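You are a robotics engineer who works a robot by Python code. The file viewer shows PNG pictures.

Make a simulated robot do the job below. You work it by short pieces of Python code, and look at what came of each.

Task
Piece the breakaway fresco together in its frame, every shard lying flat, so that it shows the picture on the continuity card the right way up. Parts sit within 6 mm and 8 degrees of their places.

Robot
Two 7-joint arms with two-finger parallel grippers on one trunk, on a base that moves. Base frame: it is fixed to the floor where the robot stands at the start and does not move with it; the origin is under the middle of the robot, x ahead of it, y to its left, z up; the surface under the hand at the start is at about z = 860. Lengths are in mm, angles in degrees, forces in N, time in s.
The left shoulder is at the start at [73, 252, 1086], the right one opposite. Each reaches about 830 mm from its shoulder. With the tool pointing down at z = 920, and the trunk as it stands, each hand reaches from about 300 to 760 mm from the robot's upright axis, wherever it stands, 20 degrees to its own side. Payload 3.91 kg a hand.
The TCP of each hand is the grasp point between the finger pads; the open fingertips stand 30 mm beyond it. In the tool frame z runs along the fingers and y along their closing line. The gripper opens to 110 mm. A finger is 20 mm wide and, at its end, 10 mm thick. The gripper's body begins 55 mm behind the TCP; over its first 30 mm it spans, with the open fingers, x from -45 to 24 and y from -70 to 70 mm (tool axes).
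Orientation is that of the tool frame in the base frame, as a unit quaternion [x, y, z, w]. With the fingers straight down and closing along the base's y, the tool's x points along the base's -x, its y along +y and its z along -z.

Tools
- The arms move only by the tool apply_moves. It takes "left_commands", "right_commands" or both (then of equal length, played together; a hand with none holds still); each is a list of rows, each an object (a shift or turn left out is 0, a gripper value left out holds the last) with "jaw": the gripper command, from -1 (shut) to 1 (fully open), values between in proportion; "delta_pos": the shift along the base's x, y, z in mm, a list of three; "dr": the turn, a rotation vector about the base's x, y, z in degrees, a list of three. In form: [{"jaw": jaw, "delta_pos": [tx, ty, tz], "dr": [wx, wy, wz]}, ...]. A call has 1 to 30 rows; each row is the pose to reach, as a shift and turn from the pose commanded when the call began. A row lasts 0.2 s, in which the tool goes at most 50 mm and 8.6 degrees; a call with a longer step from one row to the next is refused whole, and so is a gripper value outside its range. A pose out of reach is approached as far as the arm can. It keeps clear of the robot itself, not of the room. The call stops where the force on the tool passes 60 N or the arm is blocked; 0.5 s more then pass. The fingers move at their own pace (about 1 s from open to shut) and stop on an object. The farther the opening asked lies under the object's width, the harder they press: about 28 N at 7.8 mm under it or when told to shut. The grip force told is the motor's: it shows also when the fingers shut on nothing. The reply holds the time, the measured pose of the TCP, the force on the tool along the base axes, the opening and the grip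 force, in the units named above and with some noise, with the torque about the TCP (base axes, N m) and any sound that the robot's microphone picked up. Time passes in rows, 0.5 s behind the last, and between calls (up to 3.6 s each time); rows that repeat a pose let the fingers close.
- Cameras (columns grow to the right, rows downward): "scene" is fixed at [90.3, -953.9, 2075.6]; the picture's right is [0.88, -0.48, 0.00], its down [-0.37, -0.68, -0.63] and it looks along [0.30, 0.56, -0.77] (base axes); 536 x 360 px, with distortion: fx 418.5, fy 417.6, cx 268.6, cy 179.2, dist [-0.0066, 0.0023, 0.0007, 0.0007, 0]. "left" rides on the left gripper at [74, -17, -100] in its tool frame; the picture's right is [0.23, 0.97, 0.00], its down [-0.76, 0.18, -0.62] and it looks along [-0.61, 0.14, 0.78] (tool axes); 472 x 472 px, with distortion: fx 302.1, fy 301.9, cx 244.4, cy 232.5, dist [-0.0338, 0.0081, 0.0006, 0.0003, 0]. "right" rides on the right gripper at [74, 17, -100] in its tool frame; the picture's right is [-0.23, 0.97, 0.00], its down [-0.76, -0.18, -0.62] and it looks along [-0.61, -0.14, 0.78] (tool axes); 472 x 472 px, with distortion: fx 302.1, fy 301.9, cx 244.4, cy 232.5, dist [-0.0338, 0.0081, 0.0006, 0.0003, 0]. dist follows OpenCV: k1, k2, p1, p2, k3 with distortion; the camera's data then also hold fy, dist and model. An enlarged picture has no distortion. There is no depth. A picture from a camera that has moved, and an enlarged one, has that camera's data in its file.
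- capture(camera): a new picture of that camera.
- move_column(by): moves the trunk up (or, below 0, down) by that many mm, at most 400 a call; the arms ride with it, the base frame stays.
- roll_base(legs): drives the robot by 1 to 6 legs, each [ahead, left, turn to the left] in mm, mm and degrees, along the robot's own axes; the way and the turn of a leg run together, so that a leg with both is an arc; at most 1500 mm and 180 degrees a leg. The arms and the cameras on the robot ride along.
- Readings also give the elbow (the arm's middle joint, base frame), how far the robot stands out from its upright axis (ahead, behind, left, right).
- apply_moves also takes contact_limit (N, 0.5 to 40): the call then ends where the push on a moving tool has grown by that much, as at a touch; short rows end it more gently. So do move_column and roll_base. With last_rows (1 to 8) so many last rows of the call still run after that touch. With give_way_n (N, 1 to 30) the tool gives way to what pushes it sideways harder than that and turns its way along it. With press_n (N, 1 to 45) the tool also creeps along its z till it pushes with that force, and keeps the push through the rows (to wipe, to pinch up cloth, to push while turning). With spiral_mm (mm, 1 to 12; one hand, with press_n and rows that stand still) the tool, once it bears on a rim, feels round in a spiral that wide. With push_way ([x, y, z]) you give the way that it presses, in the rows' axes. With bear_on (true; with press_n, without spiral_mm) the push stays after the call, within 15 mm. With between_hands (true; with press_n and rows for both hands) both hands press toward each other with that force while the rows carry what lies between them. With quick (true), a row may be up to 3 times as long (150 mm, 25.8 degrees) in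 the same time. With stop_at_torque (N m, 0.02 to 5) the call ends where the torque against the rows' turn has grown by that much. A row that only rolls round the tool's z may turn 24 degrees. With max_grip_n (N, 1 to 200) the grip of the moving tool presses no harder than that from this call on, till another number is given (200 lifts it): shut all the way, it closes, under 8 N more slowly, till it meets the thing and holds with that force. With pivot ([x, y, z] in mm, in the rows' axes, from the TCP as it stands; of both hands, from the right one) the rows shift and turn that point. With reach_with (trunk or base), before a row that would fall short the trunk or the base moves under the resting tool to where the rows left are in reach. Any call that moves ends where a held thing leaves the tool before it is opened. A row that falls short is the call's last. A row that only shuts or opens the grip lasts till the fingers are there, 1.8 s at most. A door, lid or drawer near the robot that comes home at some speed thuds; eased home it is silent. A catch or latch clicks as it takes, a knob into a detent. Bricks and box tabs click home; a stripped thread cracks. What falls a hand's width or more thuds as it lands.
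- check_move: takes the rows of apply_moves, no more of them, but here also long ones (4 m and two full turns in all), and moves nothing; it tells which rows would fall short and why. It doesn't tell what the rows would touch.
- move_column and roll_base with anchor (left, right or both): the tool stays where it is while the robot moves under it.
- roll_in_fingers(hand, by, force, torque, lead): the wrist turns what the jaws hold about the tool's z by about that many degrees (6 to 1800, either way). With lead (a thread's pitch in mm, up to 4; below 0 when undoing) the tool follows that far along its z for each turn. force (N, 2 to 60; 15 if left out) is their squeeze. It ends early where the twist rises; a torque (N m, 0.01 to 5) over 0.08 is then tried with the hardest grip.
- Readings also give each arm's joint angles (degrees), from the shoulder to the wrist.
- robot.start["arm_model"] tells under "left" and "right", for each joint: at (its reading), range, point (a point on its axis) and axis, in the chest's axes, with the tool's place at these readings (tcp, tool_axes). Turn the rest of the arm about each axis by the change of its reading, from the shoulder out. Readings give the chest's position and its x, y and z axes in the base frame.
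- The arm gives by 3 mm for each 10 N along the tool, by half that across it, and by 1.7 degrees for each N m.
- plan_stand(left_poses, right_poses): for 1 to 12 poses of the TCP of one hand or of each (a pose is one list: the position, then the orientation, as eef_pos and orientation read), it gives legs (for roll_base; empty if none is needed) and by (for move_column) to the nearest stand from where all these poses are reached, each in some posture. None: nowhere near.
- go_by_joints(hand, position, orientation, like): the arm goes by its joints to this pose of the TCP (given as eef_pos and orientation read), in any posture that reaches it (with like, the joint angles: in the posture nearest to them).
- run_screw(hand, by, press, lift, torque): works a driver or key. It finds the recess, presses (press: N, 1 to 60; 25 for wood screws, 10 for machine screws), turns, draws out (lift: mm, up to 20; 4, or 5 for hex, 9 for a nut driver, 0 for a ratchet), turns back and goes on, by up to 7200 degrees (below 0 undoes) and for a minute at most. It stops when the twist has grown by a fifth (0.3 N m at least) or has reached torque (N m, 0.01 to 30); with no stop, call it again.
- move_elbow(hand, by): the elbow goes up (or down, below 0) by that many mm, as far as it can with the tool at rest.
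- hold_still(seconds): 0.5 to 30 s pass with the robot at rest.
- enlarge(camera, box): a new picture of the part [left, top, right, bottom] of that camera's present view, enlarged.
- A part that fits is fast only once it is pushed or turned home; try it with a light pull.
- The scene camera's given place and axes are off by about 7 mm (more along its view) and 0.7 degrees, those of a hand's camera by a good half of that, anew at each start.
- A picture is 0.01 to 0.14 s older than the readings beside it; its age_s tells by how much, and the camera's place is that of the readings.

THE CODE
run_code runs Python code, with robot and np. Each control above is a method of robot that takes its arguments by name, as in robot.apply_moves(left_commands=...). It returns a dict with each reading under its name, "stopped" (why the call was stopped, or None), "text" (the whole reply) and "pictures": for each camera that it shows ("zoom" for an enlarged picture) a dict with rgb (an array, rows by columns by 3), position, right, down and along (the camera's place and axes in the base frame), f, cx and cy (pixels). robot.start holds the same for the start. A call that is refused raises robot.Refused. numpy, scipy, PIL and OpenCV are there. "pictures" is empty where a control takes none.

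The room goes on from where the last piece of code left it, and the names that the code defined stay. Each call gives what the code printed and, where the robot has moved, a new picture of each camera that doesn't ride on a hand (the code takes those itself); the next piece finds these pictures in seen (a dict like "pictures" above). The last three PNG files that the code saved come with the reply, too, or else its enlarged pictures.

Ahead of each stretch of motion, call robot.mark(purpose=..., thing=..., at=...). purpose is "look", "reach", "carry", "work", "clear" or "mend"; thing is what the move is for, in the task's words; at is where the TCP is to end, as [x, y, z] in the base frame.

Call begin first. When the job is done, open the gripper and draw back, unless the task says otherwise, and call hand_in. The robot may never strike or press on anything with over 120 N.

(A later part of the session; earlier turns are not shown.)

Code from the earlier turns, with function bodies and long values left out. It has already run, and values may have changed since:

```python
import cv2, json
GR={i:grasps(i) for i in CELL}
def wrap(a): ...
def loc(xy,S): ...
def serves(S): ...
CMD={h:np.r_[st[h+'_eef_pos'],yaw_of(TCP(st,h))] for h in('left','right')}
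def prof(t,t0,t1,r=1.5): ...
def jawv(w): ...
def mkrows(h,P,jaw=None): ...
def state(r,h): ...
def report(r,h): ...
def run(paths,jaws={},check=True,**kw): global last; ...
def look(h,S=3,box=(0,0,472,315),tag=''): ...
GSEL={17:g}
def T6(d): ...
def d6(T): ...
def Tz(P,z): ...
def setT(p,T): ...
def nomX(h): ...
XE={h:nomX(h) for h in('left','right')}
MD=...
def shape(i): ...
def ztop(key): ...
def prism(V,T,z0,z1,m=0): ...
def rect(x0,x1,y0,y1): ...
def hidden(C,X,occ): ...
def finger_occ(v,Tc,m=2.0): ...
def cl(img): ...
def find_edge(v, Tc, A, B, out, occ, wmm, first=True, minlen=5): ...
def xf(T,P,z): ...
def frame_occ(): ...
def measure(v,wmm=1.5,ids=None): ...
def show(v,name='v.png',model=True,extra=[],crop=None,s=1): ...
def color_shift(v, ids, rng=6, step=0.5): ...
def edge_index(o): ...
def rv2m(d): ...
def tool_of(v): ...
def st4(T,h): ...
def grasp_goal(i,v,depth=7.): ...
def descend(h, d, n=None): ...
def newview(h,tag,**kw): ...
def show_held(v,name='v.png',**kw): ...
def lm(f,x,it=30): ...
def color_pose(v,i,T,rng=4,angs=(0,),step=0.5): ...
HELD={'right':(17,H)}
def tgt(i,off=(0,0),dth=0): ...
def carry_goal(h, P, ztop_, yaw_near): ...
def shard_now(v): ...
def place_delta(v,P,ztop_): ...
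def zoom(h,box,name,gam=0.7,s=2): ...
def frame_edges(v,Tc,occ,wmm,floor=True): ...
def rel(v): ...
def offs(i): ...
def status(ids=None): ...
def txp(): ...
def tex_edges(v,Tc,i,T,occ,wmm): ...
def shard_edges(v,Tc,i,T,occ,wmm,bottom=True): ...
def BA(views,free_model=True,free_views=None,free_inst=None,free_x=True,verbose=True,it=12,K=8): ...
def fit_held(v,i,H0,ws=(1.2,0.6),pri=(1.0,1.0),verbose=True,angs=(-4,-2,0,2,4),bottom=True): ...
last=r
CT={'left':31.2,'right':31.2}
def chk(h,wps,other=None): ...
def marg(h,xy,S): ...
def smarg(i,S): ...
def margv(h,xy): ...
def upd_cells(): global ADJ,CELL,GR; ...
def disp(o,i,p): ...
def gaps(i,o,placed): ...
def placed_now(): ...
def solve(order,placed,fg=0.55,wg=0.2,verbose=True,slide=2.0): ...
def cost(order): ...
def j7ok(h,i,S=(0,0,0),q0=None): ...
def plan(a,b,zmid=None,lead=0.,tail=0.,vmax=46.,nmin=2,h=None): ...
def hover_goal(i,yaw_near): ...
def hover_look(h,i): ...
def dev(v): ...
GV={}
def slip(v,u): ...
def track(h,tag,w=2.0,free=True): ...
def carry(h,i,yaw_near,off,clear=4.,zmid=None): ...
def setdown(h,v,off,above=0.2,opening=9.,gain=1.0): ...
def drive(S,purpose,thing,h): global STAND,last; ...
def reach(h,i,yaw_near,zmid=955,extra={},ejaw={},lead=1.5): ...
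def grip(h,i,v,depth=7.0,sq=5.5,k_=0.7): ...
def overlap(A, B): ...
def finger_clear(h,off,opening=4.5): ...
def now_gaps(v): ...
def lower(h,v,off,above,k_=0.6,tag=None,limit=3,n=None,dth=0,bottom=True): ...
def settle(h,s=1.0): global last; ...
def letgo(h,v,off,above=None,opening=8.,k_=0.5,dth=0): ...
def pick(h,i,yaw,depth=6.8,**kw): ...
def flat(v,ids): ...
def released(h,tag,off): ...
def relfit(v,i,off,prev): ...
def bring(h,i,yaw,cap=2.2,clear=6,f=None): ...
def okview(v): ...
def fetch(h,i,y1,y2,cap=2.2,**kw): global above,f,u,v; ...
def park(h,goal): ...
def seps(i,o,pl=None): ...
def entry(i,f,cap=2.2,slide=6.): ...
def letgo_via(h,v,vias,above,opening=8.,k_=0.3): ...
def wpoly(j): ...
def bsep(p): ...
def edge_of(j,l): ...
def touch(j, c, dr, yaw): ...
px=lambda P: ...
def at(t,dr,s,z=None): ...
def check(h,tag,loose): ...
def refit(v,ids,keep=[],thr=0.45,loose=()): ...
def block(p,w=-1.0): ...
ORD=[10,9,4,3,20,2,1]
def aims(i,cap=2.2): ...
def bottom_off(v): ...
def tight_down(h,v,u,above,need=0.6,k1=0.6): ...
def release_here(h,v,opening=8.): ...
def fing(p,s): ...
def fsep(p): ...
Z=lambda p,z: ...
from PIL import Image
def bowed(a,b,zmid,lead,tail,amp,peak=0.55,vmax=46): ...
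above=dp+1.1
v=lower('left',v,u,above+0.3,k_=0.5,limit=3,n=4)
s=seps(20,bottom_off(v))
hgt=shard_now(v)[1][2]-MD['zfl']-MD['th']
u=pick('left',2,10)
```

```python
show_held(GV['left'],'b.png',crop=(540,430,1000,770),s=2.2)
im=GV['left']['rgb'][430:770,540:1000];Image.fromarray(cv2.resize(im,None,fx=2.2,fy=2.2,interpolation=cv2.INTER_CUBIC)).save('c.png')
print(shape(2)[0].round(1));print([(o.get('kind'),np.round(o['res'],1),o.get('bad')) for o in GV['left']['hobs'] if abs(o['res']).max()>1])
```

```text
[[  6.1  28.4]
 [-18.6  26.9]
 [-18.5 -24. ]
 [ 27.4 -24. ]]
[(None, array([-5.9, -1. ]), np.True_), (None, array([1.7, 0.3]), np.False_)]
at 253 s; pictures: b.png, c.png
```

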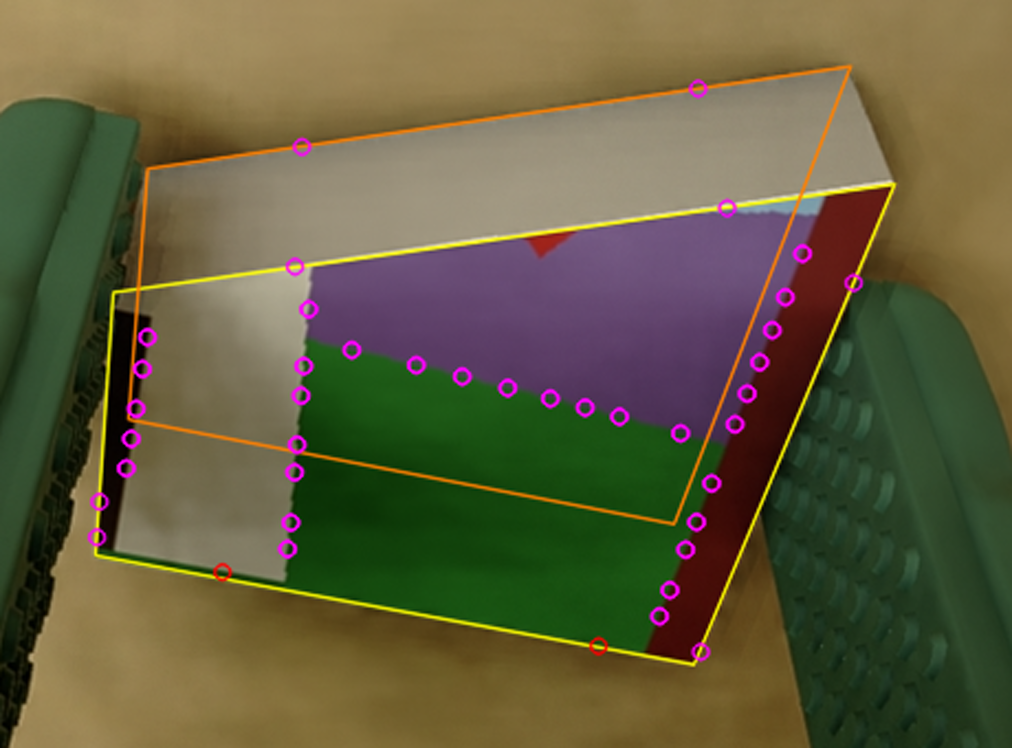

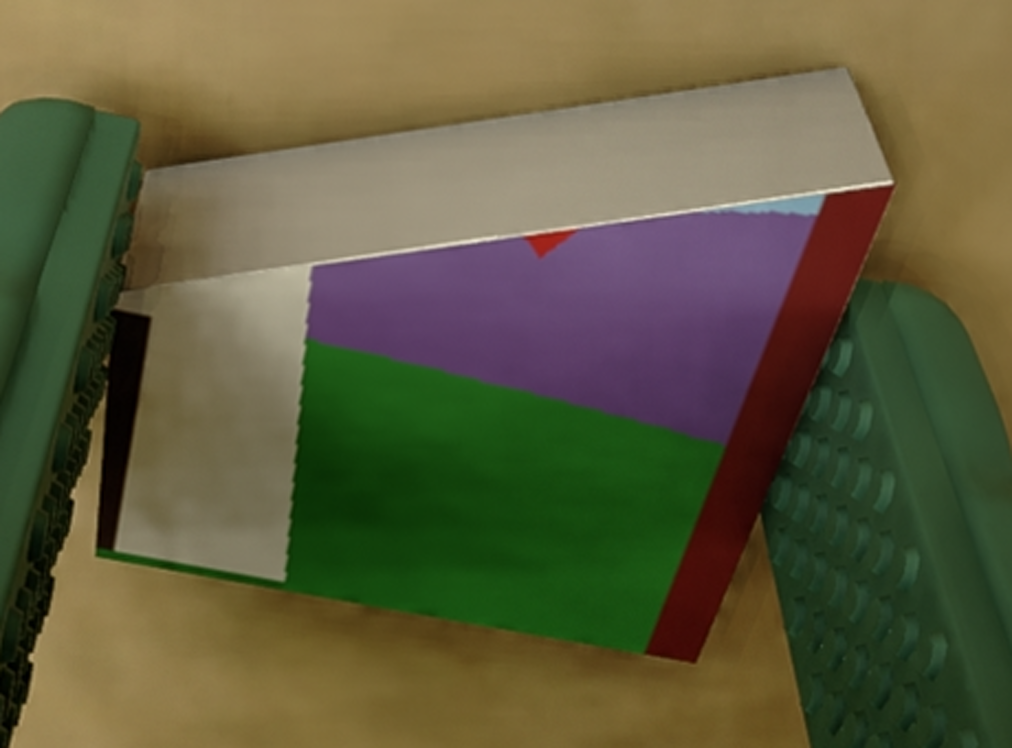

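```python
v,f,u,above=bring('left',2,-177)
if v: show_held(v,'b.png',s=0.6);print(seps(2,bottom_off(v)))
```

```text
2:1.31 1:1.12
final [0.09 0.3 ] {17: [1.31, 1.63], 'R': [0.98, 0.98], 19: [1.55, 1.43]} entry [0.09 0.62] 1.3
fingers {(-1, 15): np.float64(0.4), (-1, 19): np.float64(-7.3)} depth 6.88 above 8.0
rows 27
left t 258.4 stop None pose [ 371.2  -370.9   936.1  -177.59] err [ 0.68  2.36 -2.   -0.21] tilt [ 0.   -0.11] w 51.7 gf 16.5 F [-0.1, 0.3, -1.2] q [118, 11, -81, 106, 90, -99, -49]
    left joints allow a turn about the tool's z of: [120.0, -220.0]
n 300 bad 2 med 0.88 0.24 cost 216 over2 [-0.06  0.   -0.04 -0.3  -0.12 -0.08] 300 2
sd [0.02 0.02 0.01 0.05 0.05 0.04] slip 0.3
shard 2 offset [0.59 3.02] turn -0.17 above floor 23.9 tilt [-0.38  0.59] tool-cmd [ 0.38  2.47 -1.92 -0.17]
bottom offset [ 0.71  2.8  -0.17] gaps {17: [2.02, 2.19], 'R': [3.54, 3.4], 19: [0.13, -0.16]}
{17: 2.0, 19: -0.17, 'R': 3.4}
at 258 s; pictures: scene, b.png
```

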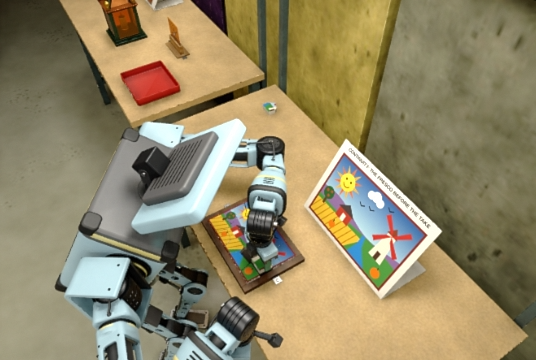

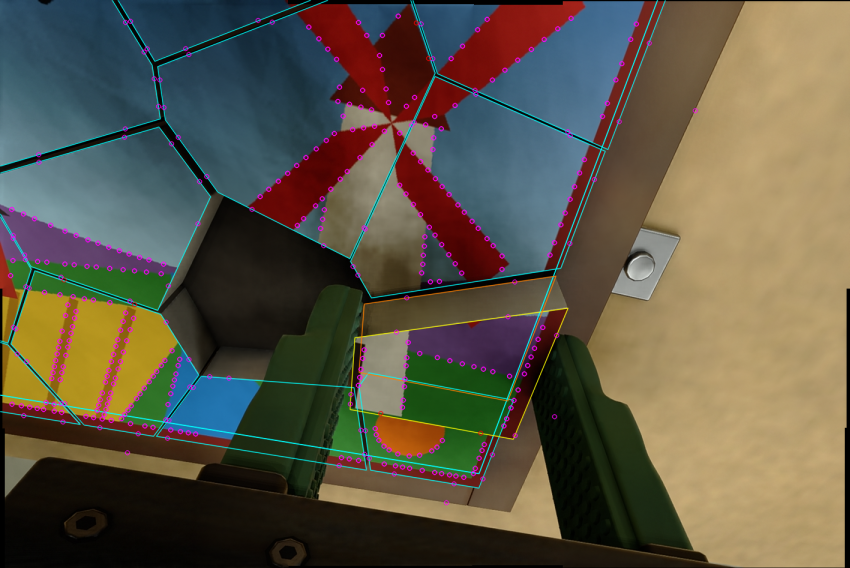

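```python
v=lower('left',v,u,21.2,k_=0.3,limit=None,n=3);s=seps(2,bottom_off(v));print('room',s)
if min(s[k] for k in s if k!='R')>0.6 and s['R']>0.6: v=lower('left',v,np.array([0.1,0.45]),above+0.3,k_=0.3,limit=3,n=5)
show_held(v,'b.png',s=0.6);print(seps(2,bottom_off(v)))
```

```text
delta [-0.52 -1.61 -3.04  0.15]
left t 259.5 stop None pose [ 370.5  -372.2   934.1  -177.48] err [ 0.51  2.67 -0.96 -0.25] tilt [ 0.   -0.11] w 51.7 gf 16.7 F [-0.4, 0.8, 0.2] q [117, 11, -81, 105, 89, -98, -49]
    left joints allow a turn about the tool's z of: [120.0, -220.0]
n 290 bad 2 med 0.87 0.25 cost 211 low2 [-0.06  0.01 -0.02 -0.82  0.9   0.3 ] 290 2
sd [0.02 0.02 0.01 0.05 0.05 0.04] slip 0.24
shard 2 offset [-0.7   0.73] turn -0.08 above floor 21.52 tilt [-0.39  0.59] tool-cmd [-0.27  1.74 -1.26 -0.23]
bottom offset [-0.57  0.51 -0.08] gaps {17: [0.68, 0.94], 'R': [1.22, 1.16], 19: [2.12, 1.93]}
room {17: 0.67, 19: 1.92, 'R': 1.15}
delta [  0.47   0.34 -13.38   0.04]
left t 261.0 stop None pose [ 370.7  -372.2   921.5  -177.48] err [ 0.24  2.33 -0.18 -0.28] tilt [ 0.   -0.11] w 51.7 gf 16.9 F [0.4, -0.3, -1.1] q [116, 11, -82, 106, 88, -98, -49]
    left joints allow a turn about the tool's z of: [120.0, -220.0]
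n 287 bad 2 med 1.05 0.24 cost 204 low2 [-0.04 -0.01 -0.03 -0.11 -0.11 -0.03] 287 2
sd [0.02 0.02 0.01 0.04 0.05 0.04] slip 0.35
shard 2 offset [0.22 1.72] turn -0.07 above floor 9.26 tilt [-0.37  0.57] tool-cmd [ 0.13  2.43 -0.15 -0.26]
bottom offset [ 0.33  1.52 -0.07] gaps {17: [1.59, 1.85], 'R': [2.22, 2.17], 19: [0.9, 0.72]}
{17: 1.58, 19: 0.71, 'R': 2.16}
at 261 s; pictures: scene, b.png
```

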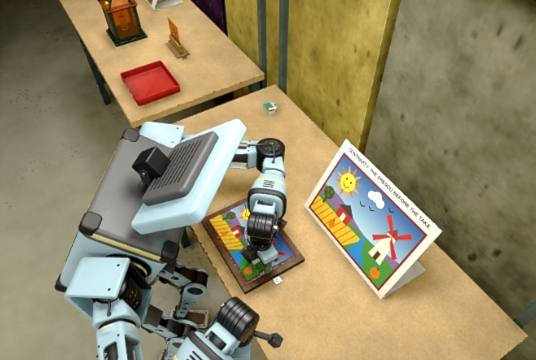

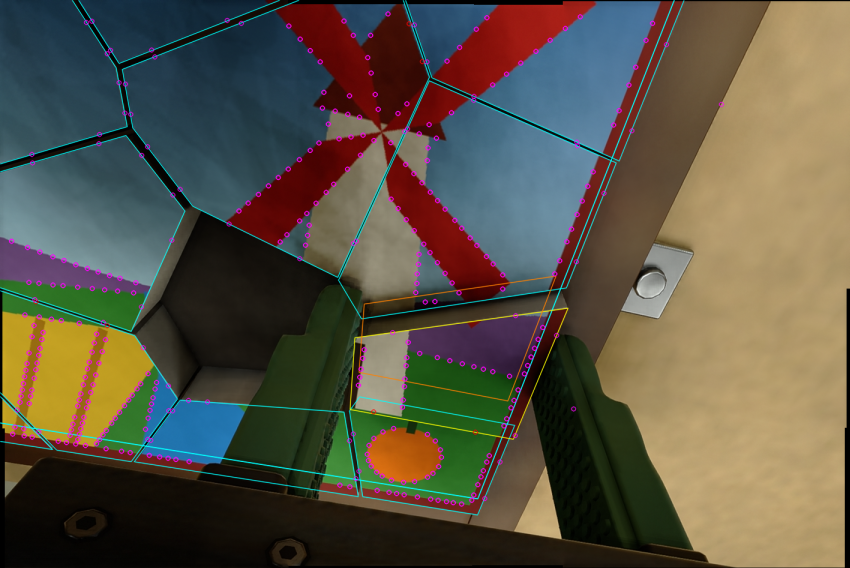

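```python
for o in ([0.3,1.5,-0.07],[0.2,0.7,-0.07],[0.1,0.2,-0.07],[0.1,-0.4,-0.07]):
    pl=placed_now();pl[2]=np.array(o);print(o);R,_=solve(ORD,pl,fg=0.4,wg=0.3,slide=3);print(R[1]['f'].round(2),seps(1,np.r_[R[1]['f'],0],pl))
v=lower('left',v,np.array([0.1,0.0]),above+0.2,k_=0.0,limit=3,n=3)
s=seps(2,bottom_off(v));print(s);hgt=shard_now(v)[1][2]-MD['zfl']-MD['th'];print(hgt)
if bottom_off(v)[1]<0.6 and min(s.values())>0.3 and last['stopped'] is None:
    w=release_here('left',v)
    if w: show(w,'b.png',s=0.6);flat(w,[2]);status();R,_=solve(ORD,placed_now(),fg=0.4,wg=0.3,slide=3)
else: show_held(v,'b.png',s=0.6)
```

```text
[0.3, 1.5, -0.07]
1:0.69
[0.32 1.15] {5: 0.67, 6: 1.92, 9: 0.68, 15: 1.51, 17: 2.55, 19: 1.34, 2: 0.68}
[0.2, 0.7, -0.07]
1:1.05
[0.25 0.71] {5: 1.03, 6: 1.78, 9: 1.11, 15: 1.46, 17: 2.11, 19: 1.04, 2: 1.04}
[0.1, 0.2, -0.07]
1:1.12
[-0.39  0.33] {5: 1.1, 6: 1.1, 9: 1.72, 15: 1.97, 17: 1.52, 19: 1.11, 2: 1.18}
[0.1, -0.4, -0.07]
1:1.12
[-0.39  0.33] {5: 1.1, 6: 1.1, 9: 1.72, 15: 1.97, 17: 1.52, 19: 1.11, 2: 1.78}
delta [-0.13 -1.56 -1.08  0.07]
left t 261.7 stop None pose [ 370.3  -375.    918.8  -177.36] err [-0.03  1.09 -1.8  -0.24] tilt [ 0.   -0.11] w 51.7 gf 16.2 F [0.2, -0.1, 0.0] q [116, 11, -82, 105, 88, -98, -49]
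    left joints allow a turn about the tool's z of: [120.0, -220.0]
n 269 bad 2 med 1.11 0.26 cost 209 low2 [-0.02 -0.02  0.06  0.87 -1.1  -1.32] 269 2
sd [0.02 0.02 0.01 0.05 0.05 0.04] slip 0.33
shard 2 offset [ 0.64 -0.06] turn -0.04 above floor 7.84 tilt [-0.36  0.55] tool-cmd [ 0.78  2.23 -0.48 -0.3 ]
bottom offset [ 0.76 -0.25 -0.04] gaps {17: [2.0, 2.28], 'R': [0.44, 0.41], 19: [1.16, 1.0]}
{17: 1.99, 19: 0.99, 'R': 0.4}
7.842893158061738
left t 262.5 stop None pose [ 370.   -375.5   918.8  -177.48] err [-0.33  0.59 -1.8  -0.35] tilt [0.11 0.35] w 59.5 gf 0.0 F [-0.8, 0.2, 0.0] q [116, 11, -82, 105, 88, -98, -49]
    left joints allow a turn about the tool's z of: [120.0, -220.0]
n 314 bad 4 med 1.11 0.24 cost 244 rel2 [-0.06  0.12 -0.05  0.83 -1.11 -1.28] 314 4
dev [ 0.45  1.73 -0.51 -0.31]
2 [-0.29  0.65  0.56] colour 0.097 gaps {17: [0.67, 1.5], 'R': [1.15, 1.61], 19: [1.44, 1.89]}
2 n 35 tilt [-0.24  0.08] turn 0.08 shift [0.06 0.02 0.1 ] res 0.23
2 n 35 tilt [-0.24  0.08] turn 0.08 shift [0.06 0.02 0.1 ] res 0.23
{2: [-0.29, 0.65, 0.56], 3: [0.01, 1.71, -0.27], 4: [-0.58, 0.54, -0.45], 5: [-0.63, 0.29, -0.06], 6: [-0.49, 0.46, -0.07], 7: [-1.64, 0.44, 0.16], 8: [-0.58, 0.63, 0.01], 9: [-0.51, 1.13, -0.0], 10: [-2.12, 0.31, 0.42], 11: [-0.6, 0.44, -0.03], 12: [0.52, 0.1, -0.13], 13: [-0.83, 0.06, -0.14], 14: [-0.1, 0.34, -0.03], 15: [0.54, 0.06, -0.11], 16: [0.63, -0.61, -0.03], 17: [-0.32, -0.18, -0.35], 18: [-1.07, 0.31, 0.14], 19: [0.36, 0.81, 0.11], 20: [0.41, 0.21, 0.11]}
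1:1.04
at 263 s; pictures: scene, b.png
```

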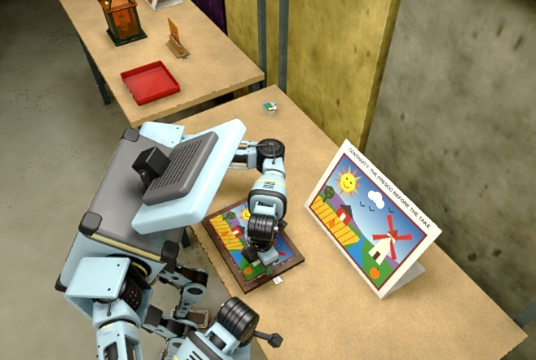

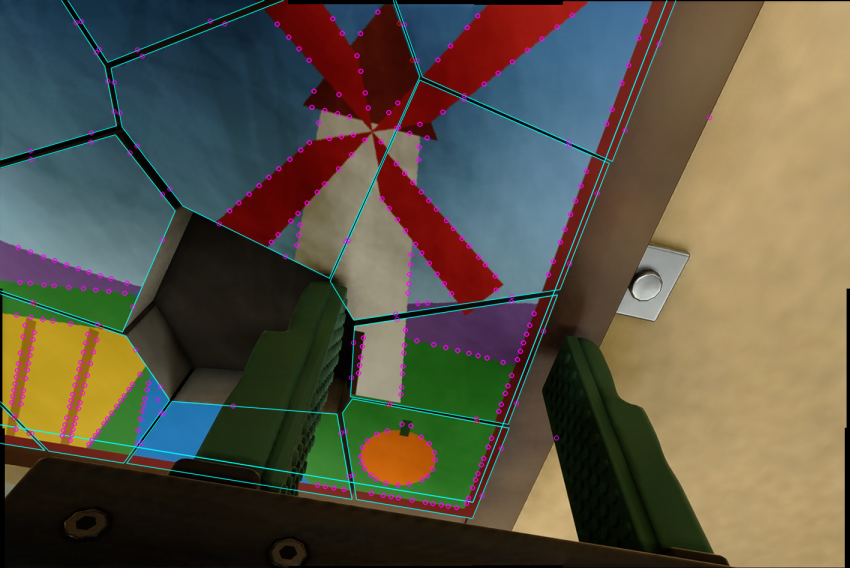

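```python
GSEL[1]=[g for g in GR[1] if g['edge']==5][0];print(GSEL[1]);print(hover_goal(1,-160))
u=pick('left',1,-160)
```

```text
{'sc': np.float64(5.9), 'edge': 5, 'kind': 'vert', 'phi': 0, 'mar': np.float64(7.0), 't': np.float64(5.0), 'tB': np.float64(3.0), 'w': np.float64(63.5), 'ang': np.float64(115.77125696943325), 'p': array([-36.16735486, -57.90930958])}
[ 760.3759523   311.35272907  934.91853625 -160.0433283 ]
rows 21
left t 267.2 stop None pose [ 760.3   313.7   933.3  -160.42] err [-0.08  2.35 -1.62 -0.37] tilt [-0.06  0.34] w 83.3 gf 0.0 F [0.5, -0.2, 0.0] q [106, 90, -68, 60, 86, -96, -157]
    left joints allow a turn about the tool's z of: [10.0, -320.0]
colour shift [-0.5  0.1] 0.06
n 17387 bad 70 med 0.55 0.19 cost 9273 {'g': '0.52±0.00', 'W': '279.34±0.13', 'H': '184.28±0.09', 'iw': '279.62±0.13', 'ih': '184.87±0.09', 'rim': '20.02±0.02', 'ztab': '860.12±0.25', 'th': '19.82±0.03', 'zrim': '879.33±0.25', 'zfl': '868.16±0.25', 'th_': '184.32±0.09', 'tw': '279.44±0.13', 'ox': '0.06±0.00', 'oy': '-0.06±0.01'} fr [ 383.75 -259.83] 3.13
XE [[-0.14, -0.11, -0.37, 73.43, -19.68, -99.85], [-0.2, 0.01, -0.33, 73.96, 14.3, -97.28]] fing 4.2

[ 0.04 -0.01 -0.05  0.86  0.06 -0.87] 56 0
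dev [ 0.75  2.58 -0.75 -0.32] delta [ -0.68  -0.64 -29.78   0.14]
left t 269.1 stop None pose [ 760.6   311.6   904.8  -160.19] err [ 0.9   0.88 -0.34 -0.29] tilt [0.21 0.15] w 62.7 gf 16.7 F [0.4, 0.0, 0.7] q [102, 91, -71, 61, 90, -90, -156]
    left joints allow a turn about the tool's z of: [10.0, -320.0]
held 1 n 54 edge res [1.  1.  0.4 3.8 1.2] tex 0.39 change [-0.08  0.09 -0.48  0.96  0.6   0.72] depth 5.38 xy [5.15 0.21] tilt [ 0.36 -0.1 ]
true depth 6.61 expected w 63.5 grasp pt in tool [ 0.16 -0.04]
at 269 s; pictures: scene, b.png
```

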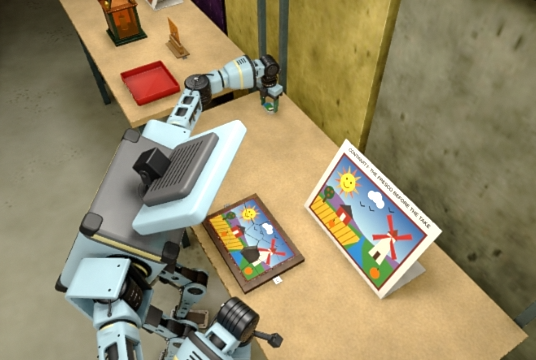

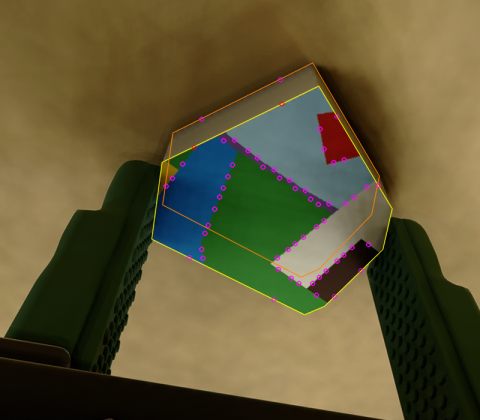

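```python
show_held(GV['left'],'b.png',crop=(520,280,1000,760),s=2)
print([(np.round(o['res'],1),o.get('bad')) for o in GV['left']['hobs'] if abs(o['res']).max()>0.9])
z=robot.enlarge(camera='scene',box=[195,185,315,300])['pictures']['zoom']['rgb'];Image.fromarray(z).resize((960,920),Image.BICUBIC).save('s.png')
```

```text
[(array([-0.7, -1. ]), np.False_), (array([-0.6, -1. ]), np.False_), (array([-0.3, -3.8]), np.True_), (array([-1.1, -1.2]), np.False_)]
at 269 s; pictures: b.png, s.png
```

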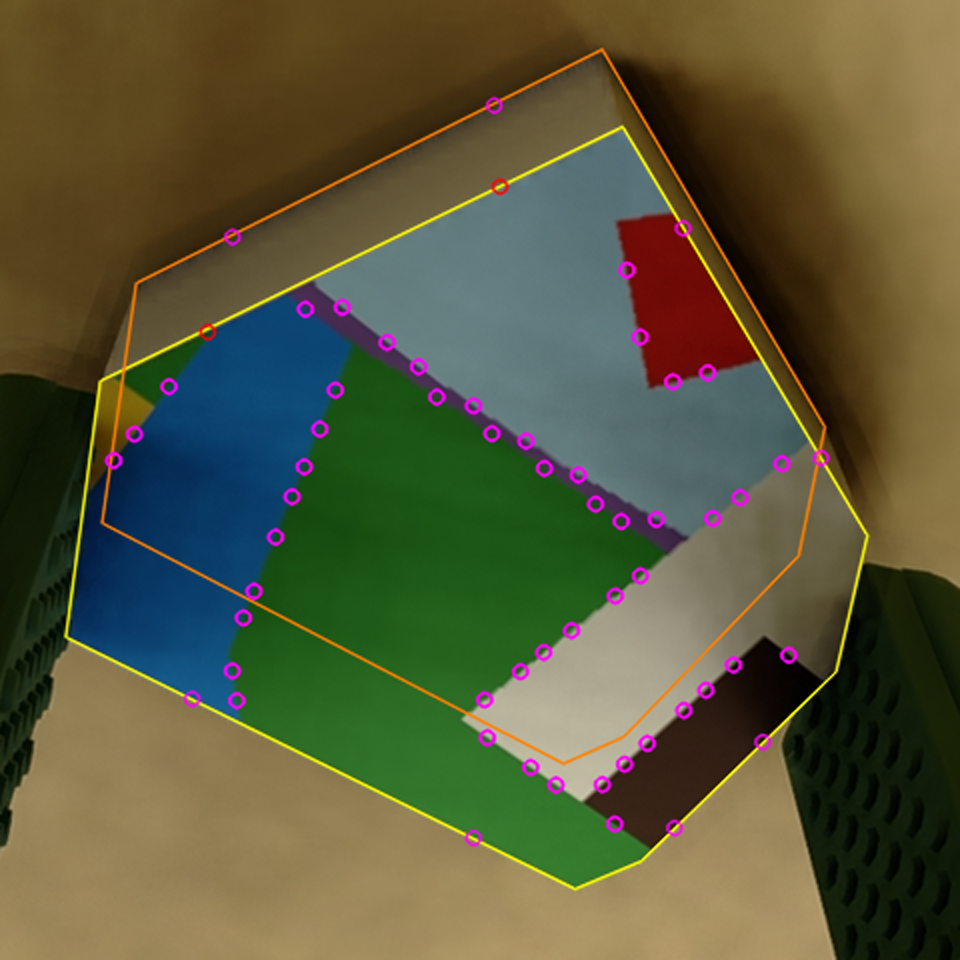

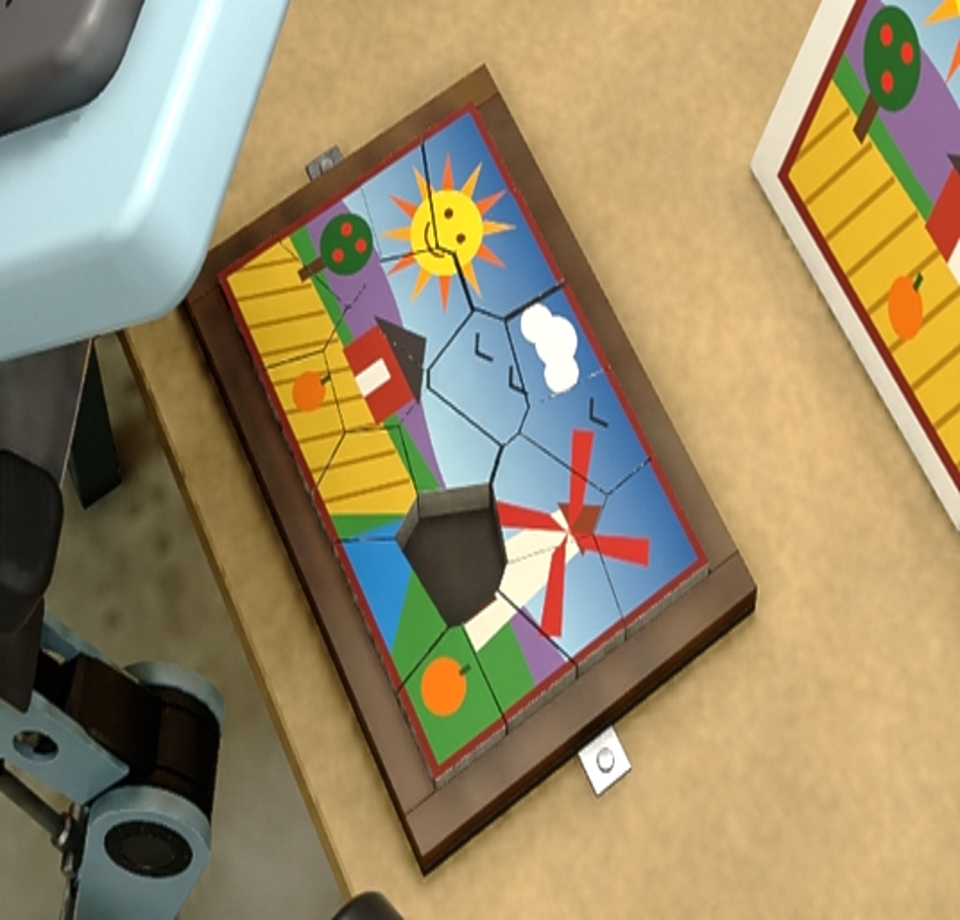

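```python
h='left';i=1
u,c=entry(1,np.zeros(2),2.2);print(u,c,seps(1,np.r_[u,0]))
for th in (-0.6,-0.3,0.3,0.6):
    o=np.arange(-1.5,1.51,0.1);best=max((min(seps(1,np.r_[u+[a,b],th]).values()),a,b) for a in o[::2] for b in o[::2]);print(th,np.round(best,2))
dp=CT[h]-(XE[h]@HELD[h][1])[2,3];above=dp+1.1;print(finger_clear(h,u),above)
v=carry(h,1,-151,u+[0.1,-1.7],clear=6)
if v: now_gaps(v);show_held(v,'b.png',s=0.6);print(seps(1,bottom_off(v)))
```

```text
[0.25 0.75] 1.0102247930707162 {2: 1.05, 5: 1.01, 6: 1.81, 9: 1.05, 15: 1.46, 17: 2.21, 19: 1.01}
-0.6 [ 0.87 -0.1  -0.1 ]
-0.3 [ 0.92 -0.3  -0.1 ]
0.3 [ 0.98 -0.1  -0.1 ]
0.6 [ 0.93 -0.1  -0.1 ]
{(1, 2): np.float64(-10.5), (1, 19): np.float64(-8.5), (-1, 5): np.float64(-13.2), (-1, 6): np.float64(1.7)} 7.706316031692085
rows 21
left t 273.6 stop None pose [ 352.3  -322.1   939.1  -150.93] err [ 1.22 -1.43  0.7  -0.13] tilt [-0.03  0.11] w 62.7 gf 16.8 F [-0.4, 0.3, -0.6] q [118, 16, -81, 118, 92, -98, -15]
    left joints allow a turn about the tool's z of: [150.0, -190.0]
n 386 bad 0 med 0.64 0.19 cost 159 over1 [-0.05 -0.01 -0.   -0.07 -0.65  0.42] 386 0
sd [0.01 0.02 0.01 0.05 0.05 0.02] slip 0.13
shard 1 offset [ 1.14 -1.87] turn -0.13 above floor 26.1 tilt [0.28 0.2 ] tool-cmd [ 0.84 -0.89  0.28 -0.13]
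bottom offset [ 1.04 -1.93 -0.13] gaps {5: [3.8, 3.77], 6: [2.3, 2.22], 17: [0.02, 0.04], 2: [-1.38, -1.7], 19: [-1.56, -1.62], 15: [0.0, -0.02], 9: [3.22, 3.17]}
{2: -1.7, 5: 3.76, 6: 2.22, 9: 3.17, 15: -0.03, 17: 0.02, 19: -1.62}
at 274 s; pictures: scene, b.png
```

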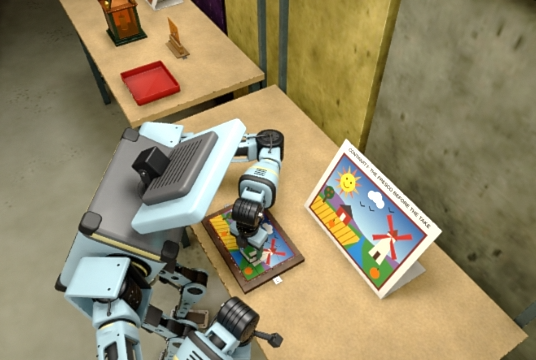

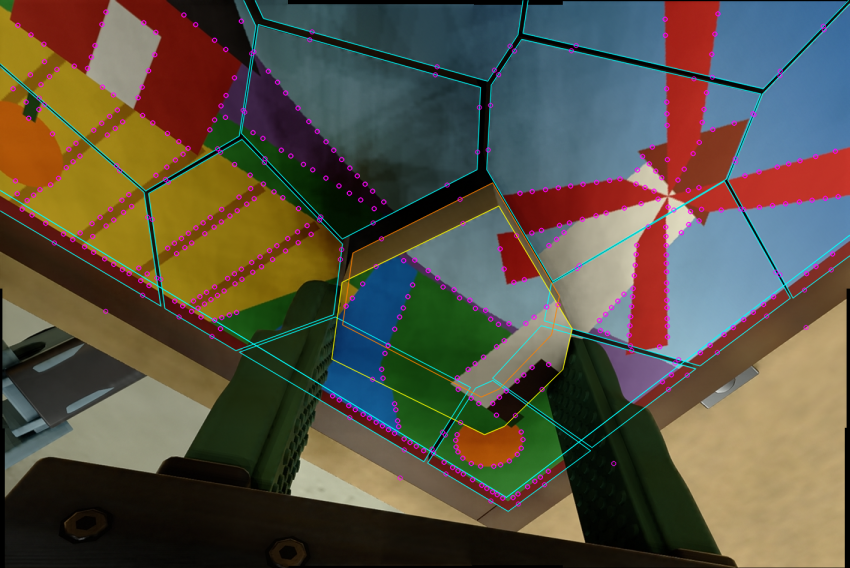

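```python
u=np.array([0.1,0.65])
v=lower('left',v,u,21.4,k_=0.7,limit=None,n=3);s=seps(1,bottom_off(v));print('room',s)
if min(s.values())>0.45: v=lower('left',v,u,17.0,k_=0.15,limit=3,n=3)
show_held(v,'b.png',s=0.6);print(seps(1,bottom_off(v)))
```

```text
delta [-0.85  1.6  -3.94  0.11]
left t 274.4 stop None pose [ 351.8  -319.7   933.8  -150.93] err [ 1.57 -0.63 -0.65 -0.24] tilt [0.08 0.14] w 62.7 gf 16.4 F [-0.5, 0.5, -0.9] q [118, 16, -82, 119, 92, -98, -15]
    left joints allow a turn about the tool's z of: [150.0, -190.0]
n 390 bad 0 med 0.75 0.2 cost 176 low1 [ 0.   -0.07  0.03  0.34 -1.3  -0.85] 390 0
sd [0.01 0.02 0.01 0.05 0.04 0.02] slip 0.14
shard 1 offset [0.87 1.33] turn -0.16 above floor 22.08 tilt [0.25 0.16] tool-cmd [ 1.24  0.67  0.2  -0.27]
bottom offset [ 0.78  1.28 -0.16] gaps {5: [0.79, 0.75], 6: [2.49, 2.38], 17: [2.93, 2.94], 2: [1.86, 1.52], 19: [1.19, 1.12], 15: [1.14, 1.1], 9: [0.42, 0.35]}
room {2: 1.53, 5: 0.74, 6: 2.37, 9: 0.34, 15: 1.1, 17: 2.92, 19: 1.11}
{2: 1.53, 5: 0.74, 6: 2.37, 9: 0.34, 15: 1.1, 17: 2.92, 19: 1.11}
at 274 s; pictures: scene, b.png
```

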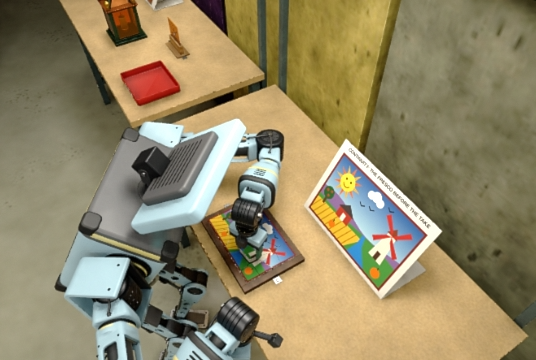

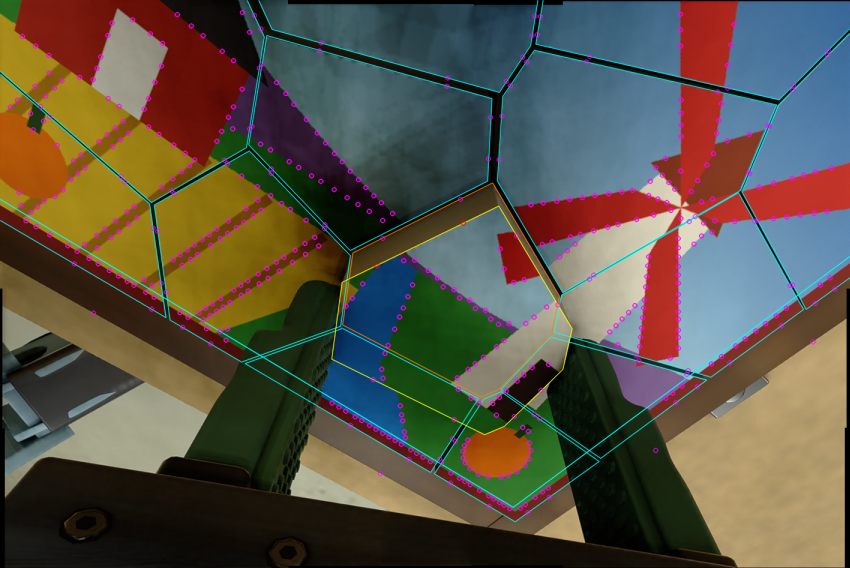

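```python
v=lower('left',v,u,above+0.3,k_=0.1,limit=3,n=6)
s=seps(1,bottom_off(v));print(s);hgt=shard_now(v)[1][2]-MD['zfl']-MD['th'];print(hgt)
show_held(v,'b.png',s=0.6)
```

```text
delta [ -0.58  -0.66 -13.97   0.14]
left t 276.1 stop None pose [ 349.6  -319.9   918.8  -150.93] err [-0.04 -0.17 -1.68 -0.39] tilt [0.08 0.14] w 62.7 gf 16.9 F [-0.5, -0.4, -0.5] q [116, 16, -83, 119, 90, -97, -14]
    left joints allow a turn about the tool's z of: [150.0, -180.0]
n 354 bad 2 med 0.75 0.23 cost 181 low1 [ 0.01 -0.09  0.01  0.45 -0.33 -0.82] 354 2
sd [0.01 0.02 0.01 0.05 0.04 0.03] slip 0.17
shard 1 offset [-0.82  0.43] turn -0.15 above floor 7.05 tilt [0.27 0.16] tool-cmd [ 0.19  0.34 -0.86 -0.4 ]
bottom offset [-0.92  0.37 -0.15] gaps {5: [0.87, 0.83], 6: [0.68, 0.58], 17: [1.47, 1.48], 2: [1.06, 0.73], 19: [1.47, 1.4], 15: [2.53, 2.49], 9: [1.95, 1.89]}
{2: 0.73, 5: 0.83, 6: 0.57, 9: 1.88, 15: 2.49, 17: 1.46, 19: 1.4}
7.047534255874805
at 276 s; pictures: scene, b.png
```

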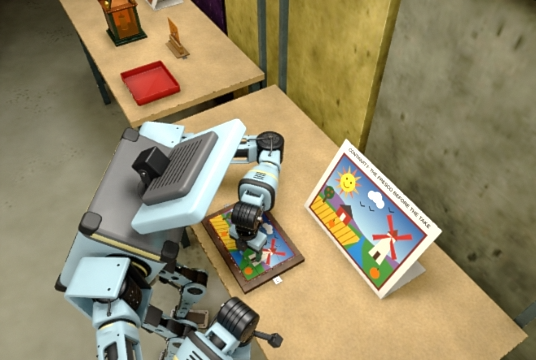

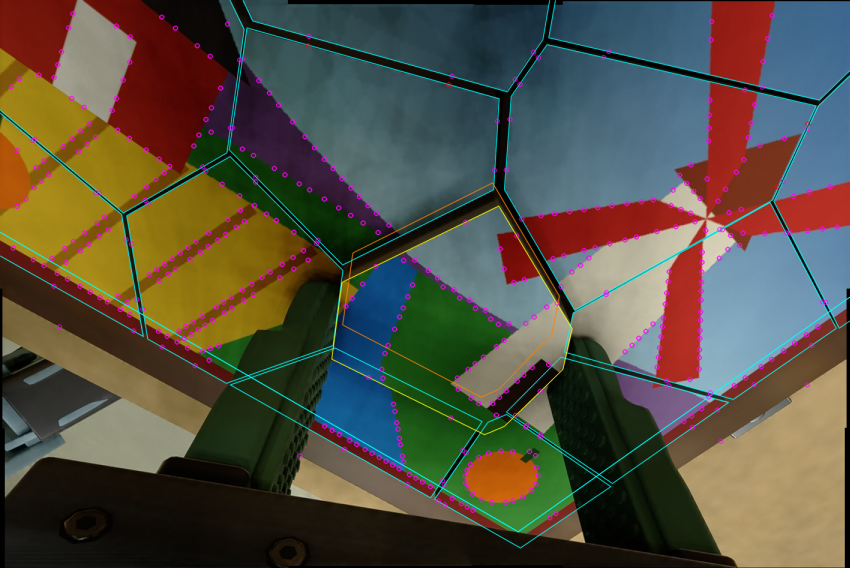

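```python
w=release_here('left',v)
if w: show(w,'b.png',s=0.6);flat(w,[1,2,5,6,9,15,17,19]);status()
```

```text
left t 276.9 stop None pose [ 349.6  -319.8   918.6  -150.93] err [-0.04 -0.07 -1.88 -0.39] tilt [0.08 0.14] w 70.5 gf 0.0 F [0.1, -0.8, 0.0] q [116, 16, -83, 119, 90, -97, -14]
    left joints allow a turn about the tool's z of: [150.0, -180.0]
n 410 bad 1 med 0.71 0.22 cost 223 rel1 [ 0.01 -0.09  0.02  0.4  -0.33 -0.85] 410 1
dev [ 0.15  0.42 -1.03 -0.41]
1 [-0.06  0.37 -0.4 ] colour 0.105 gaps {5: [1.29, 1.15], 6: [1.64, 1.31], 17: [1.81, 1.79], 2: [1.07, 0.62], 19: [0.99, 0.87], 15: [1.77, 1.56], 9: [1.7, 1.45]}
1 n 55 tilt [0.07 0.07] turn -0.02 shift [-0.01 -0.01 -0.02] res 0.24
1 n 55 tilt [0.07 0.07] turn -0.02 shift [-0.01 -0.01 -0.02] res 0.24
2 n 11 tilt [ 0.21 -0.15] turn -0.0 shift [0.23 0.37 0.42] res 0.46
5 n 53 tilt [0.17 0.  ] turn -0.01 shift [-0.08  0.   -0.15] res 0.25
6 n 29 tilt [-0.08 -0.13] turn 0.12 shift [0.73 0.56 0.92] res 0.09
9 n 30 tilt [ 0.19 -0.17] turn 0.05 shift [-0.08 -0.01 -0.17] res 0.29
15 n 54 tilt [-0.19 -0.01] turn -0.01 shift [ 0.02 -0.13 -0.22] res 0.21
17 n 32 tilt [ 0.06 -0.03] turn -0.08 shift [0.27 0.27 0.34] res 0.23
19 n 47 tilt [ 0.21 -0.28] turn 0.1 shift [-0.    0.13  0.22] res 0.35
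{1: [-0.06, 0.37, -0.4], 2: [-0.27, 0.64, 0.59], 3: [0.01, 1.7, -0.27], 4: [-0.58, 0.53, -0.45], 5: [-0.64, 0.29, -0.06], 6: [-0.48, 0.35, -0.04], 7: [-1.65, 0.43, 0.16], 8: [-0.59, 0.62, 0.01], 9: [-0.52, 1.14, -0.07], 10: [-2.13, 0.3, 0.43], 11: [-0.6, 0.43, -0.03], 12: [0.52, 0.11, -0.18], 13: [-0.83, 0.04, -0.14], 14: [-0.09, 0.32, -0.03], 15: [0.52, 0.05, -0.1], 16: [0.63, -0.61, -0.03], 17: [-0.26, -0.28, -0.28], 18: [-1.07, 0.31, 0.14], 19: [0.34, 0.87, 0.14], 20: [0.43, 0.23, 0.16]}
at 277 s; pictures: scene, b.png
```

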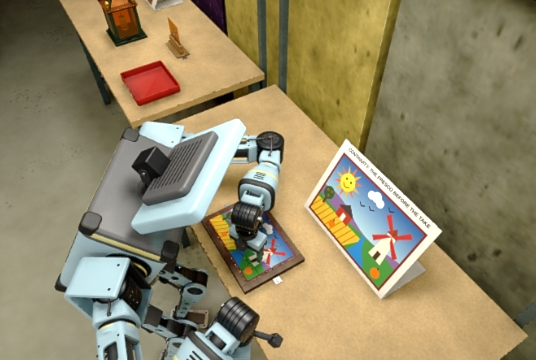

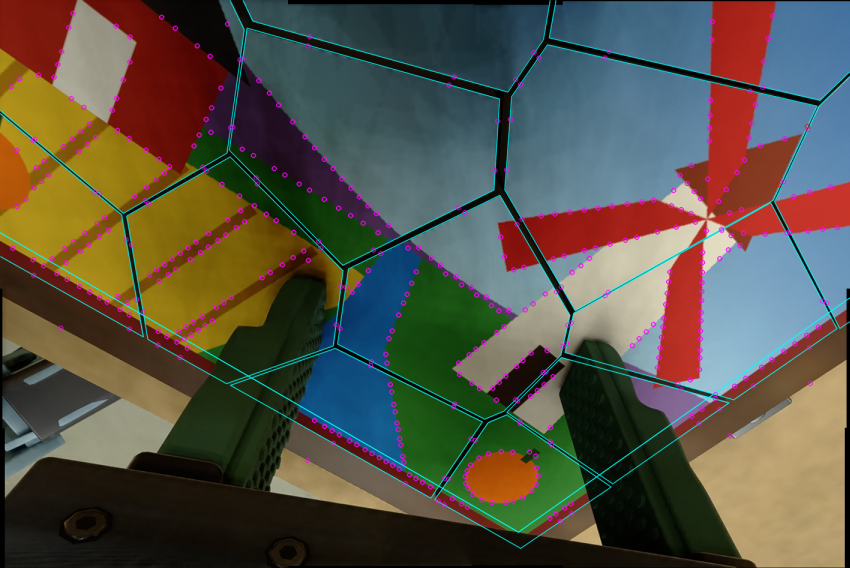

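```python
goal=np.array([470,-110,1030,CMD['left'][3]])
P=park('left',goal);print(P.round(0))
robot.mark(purpose='clear',thing='the finished fresco',at=goal[:3].tolist())
r=run({'left':P},{'left':[None,None]+[90]*(len(P)-2)})
z=robot.enlarge(camera='scene',box=[195,185,315,305])['pictures']['zoom']['rgb'];Image.fromarray(z).resize((960,960),Image.BICUBIC).save('s.png')
Image.fromarray(robot.capture(camera='left')['pictures']['left']['rgb']).resize((944,944),Image.BICUBIC).save('b.png')
```

```text
[[ 350. -320.  927. -151.]
 [ 351. -317.  945. -151.]
 [ 363. -297.  965. -151.]
 [ 380. -267.  985. -151.]
 [ 397. -237. 1005. -151.]
 [ 414. -207. 1023. -151.]
 [ 431. -177. 1030. -151.]
 [ 449. -147. 1030. -151.]
 [ 464. -120. 1030. -151.]
 [ 470. -110. 1030. -151.]]
left t 279.3 stop None pose [ 472.3  -108.7  1030.9  -150.93] err [ 2.3   1.3   0.9  -0.39] tilt [0. 0.] w 89.5 gf 0.1 F [0.0, -0.6, -0.7] q [131, 62, -72, 134, 113, -105, -40]
    left joints allow a turn about the tool's z of: [130.0, -220.0]
at 279 s; pictures: scene, s.png, b.png
```

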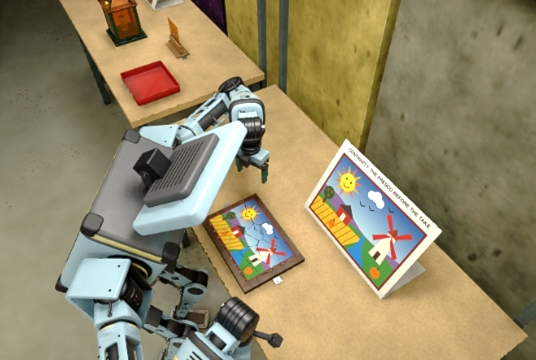

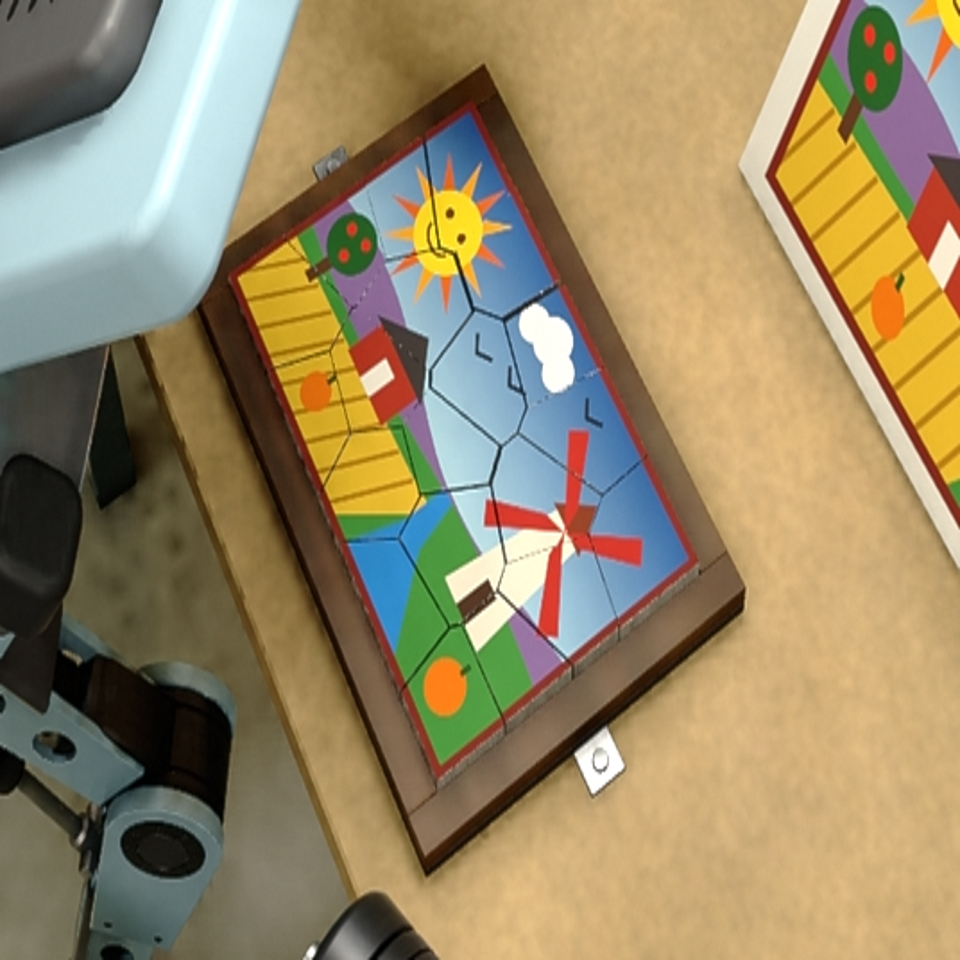

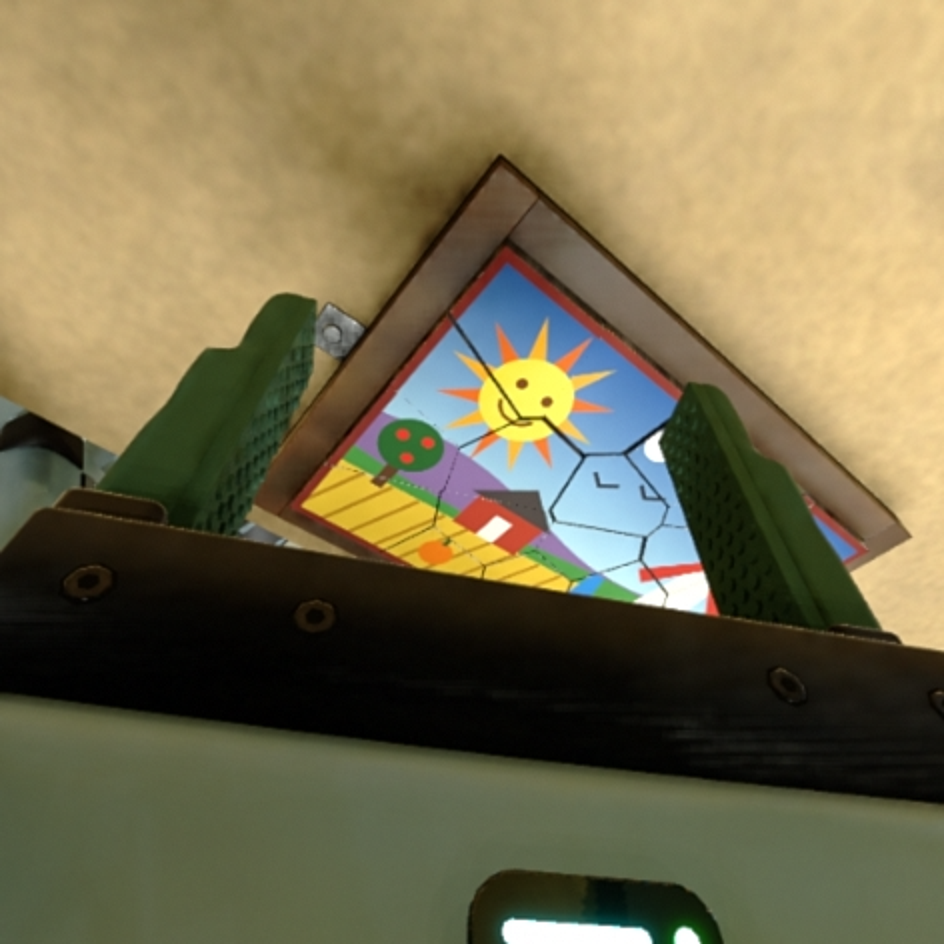

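```python
a=robot.start['pictures']['scene']['rgb'];b=robot.capture(camera='scene')['pictures']['scene']['rgb']
Image.fromarray(np.hstack([a,b])).resize((1608,540),Image.BICUBIC).save('s.png')
g=lambda im:cv2.cvtColor(im,cv2.COLOR_RGB2GRAY).astype(np.float32)
for n,(x0,y0,x1,y1) in dict(card=(345,175,430,270),tray=(118,58,185,108),lantern=(98,0,150,50),stand=(160,15,195,62),frame_tab=(268,270,290,290)).items():
    t=g(a)[y0+4:y1-4,x0+4:x1-4];m=cv2.matchTemplate(g(b)[y0:y1,x0:x1],t,cv2.TM_CCOEFF_NORMED);_,mx,_,loc=cv2.minMaxLoc(m);print(n,'shift px',(loc[0]-4,loc[1]-4),round(mx,3))
p=robot.enlarge(camera='scene',box=[195,180,315,300])['pictures']['zoom']
S=3;ys,xs=np.meshgrid(np.arange(160,-160,-1/S),np.arange(112,-112,-1/S));X=xf(Tz(MD['fr'],0),np.c_[xs.ravel(),ys.ravel()],MD['zfl']+MD['th'])[:,:3]
q=X-np.array(p['position']);d=q@np.array(p['along']);U=(p['f']*(q@np.array(p['right']))/d+p['cx']).reshape(xs.shape);V=(p['f']*(q@np.array(p['down']))/d+p['cy']).reshape(xs.shape)
Image.fromarray(cv2.remap(p['rgb'],U.astype(np.float32),V.astype(np.float32),cv2.INTER_CUBIC)).save('b.png')
z=robot.enlarge(camera='scene',box=[290,135,455,300])['pictures']['zoom']['rgb'];Image.fromarray(z).resize((800,800),Image.BICUBIC).save('c.png')
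pl=placed_now();print(len(pl),'max off mm',max(np.hypot(*o[:2]) for o in pl.values()).round(2),'max deg',round(max(abs(o[2]) for o in pl.values()),2),last['left_width'],last['right_width'])
```

```text
card shift px (0, 0) 1.0
tray shift px (4, -1) 0.457
lantern shift px (0, 0) 0.999
stand shift px (0, 0) 0.314
frame_tab shift px (0, 0) 0.999
20 max off mm 2.15 max deg 0.59 89.5 79.9
at 279 s; pictures: s.png, b.png, c.png
```

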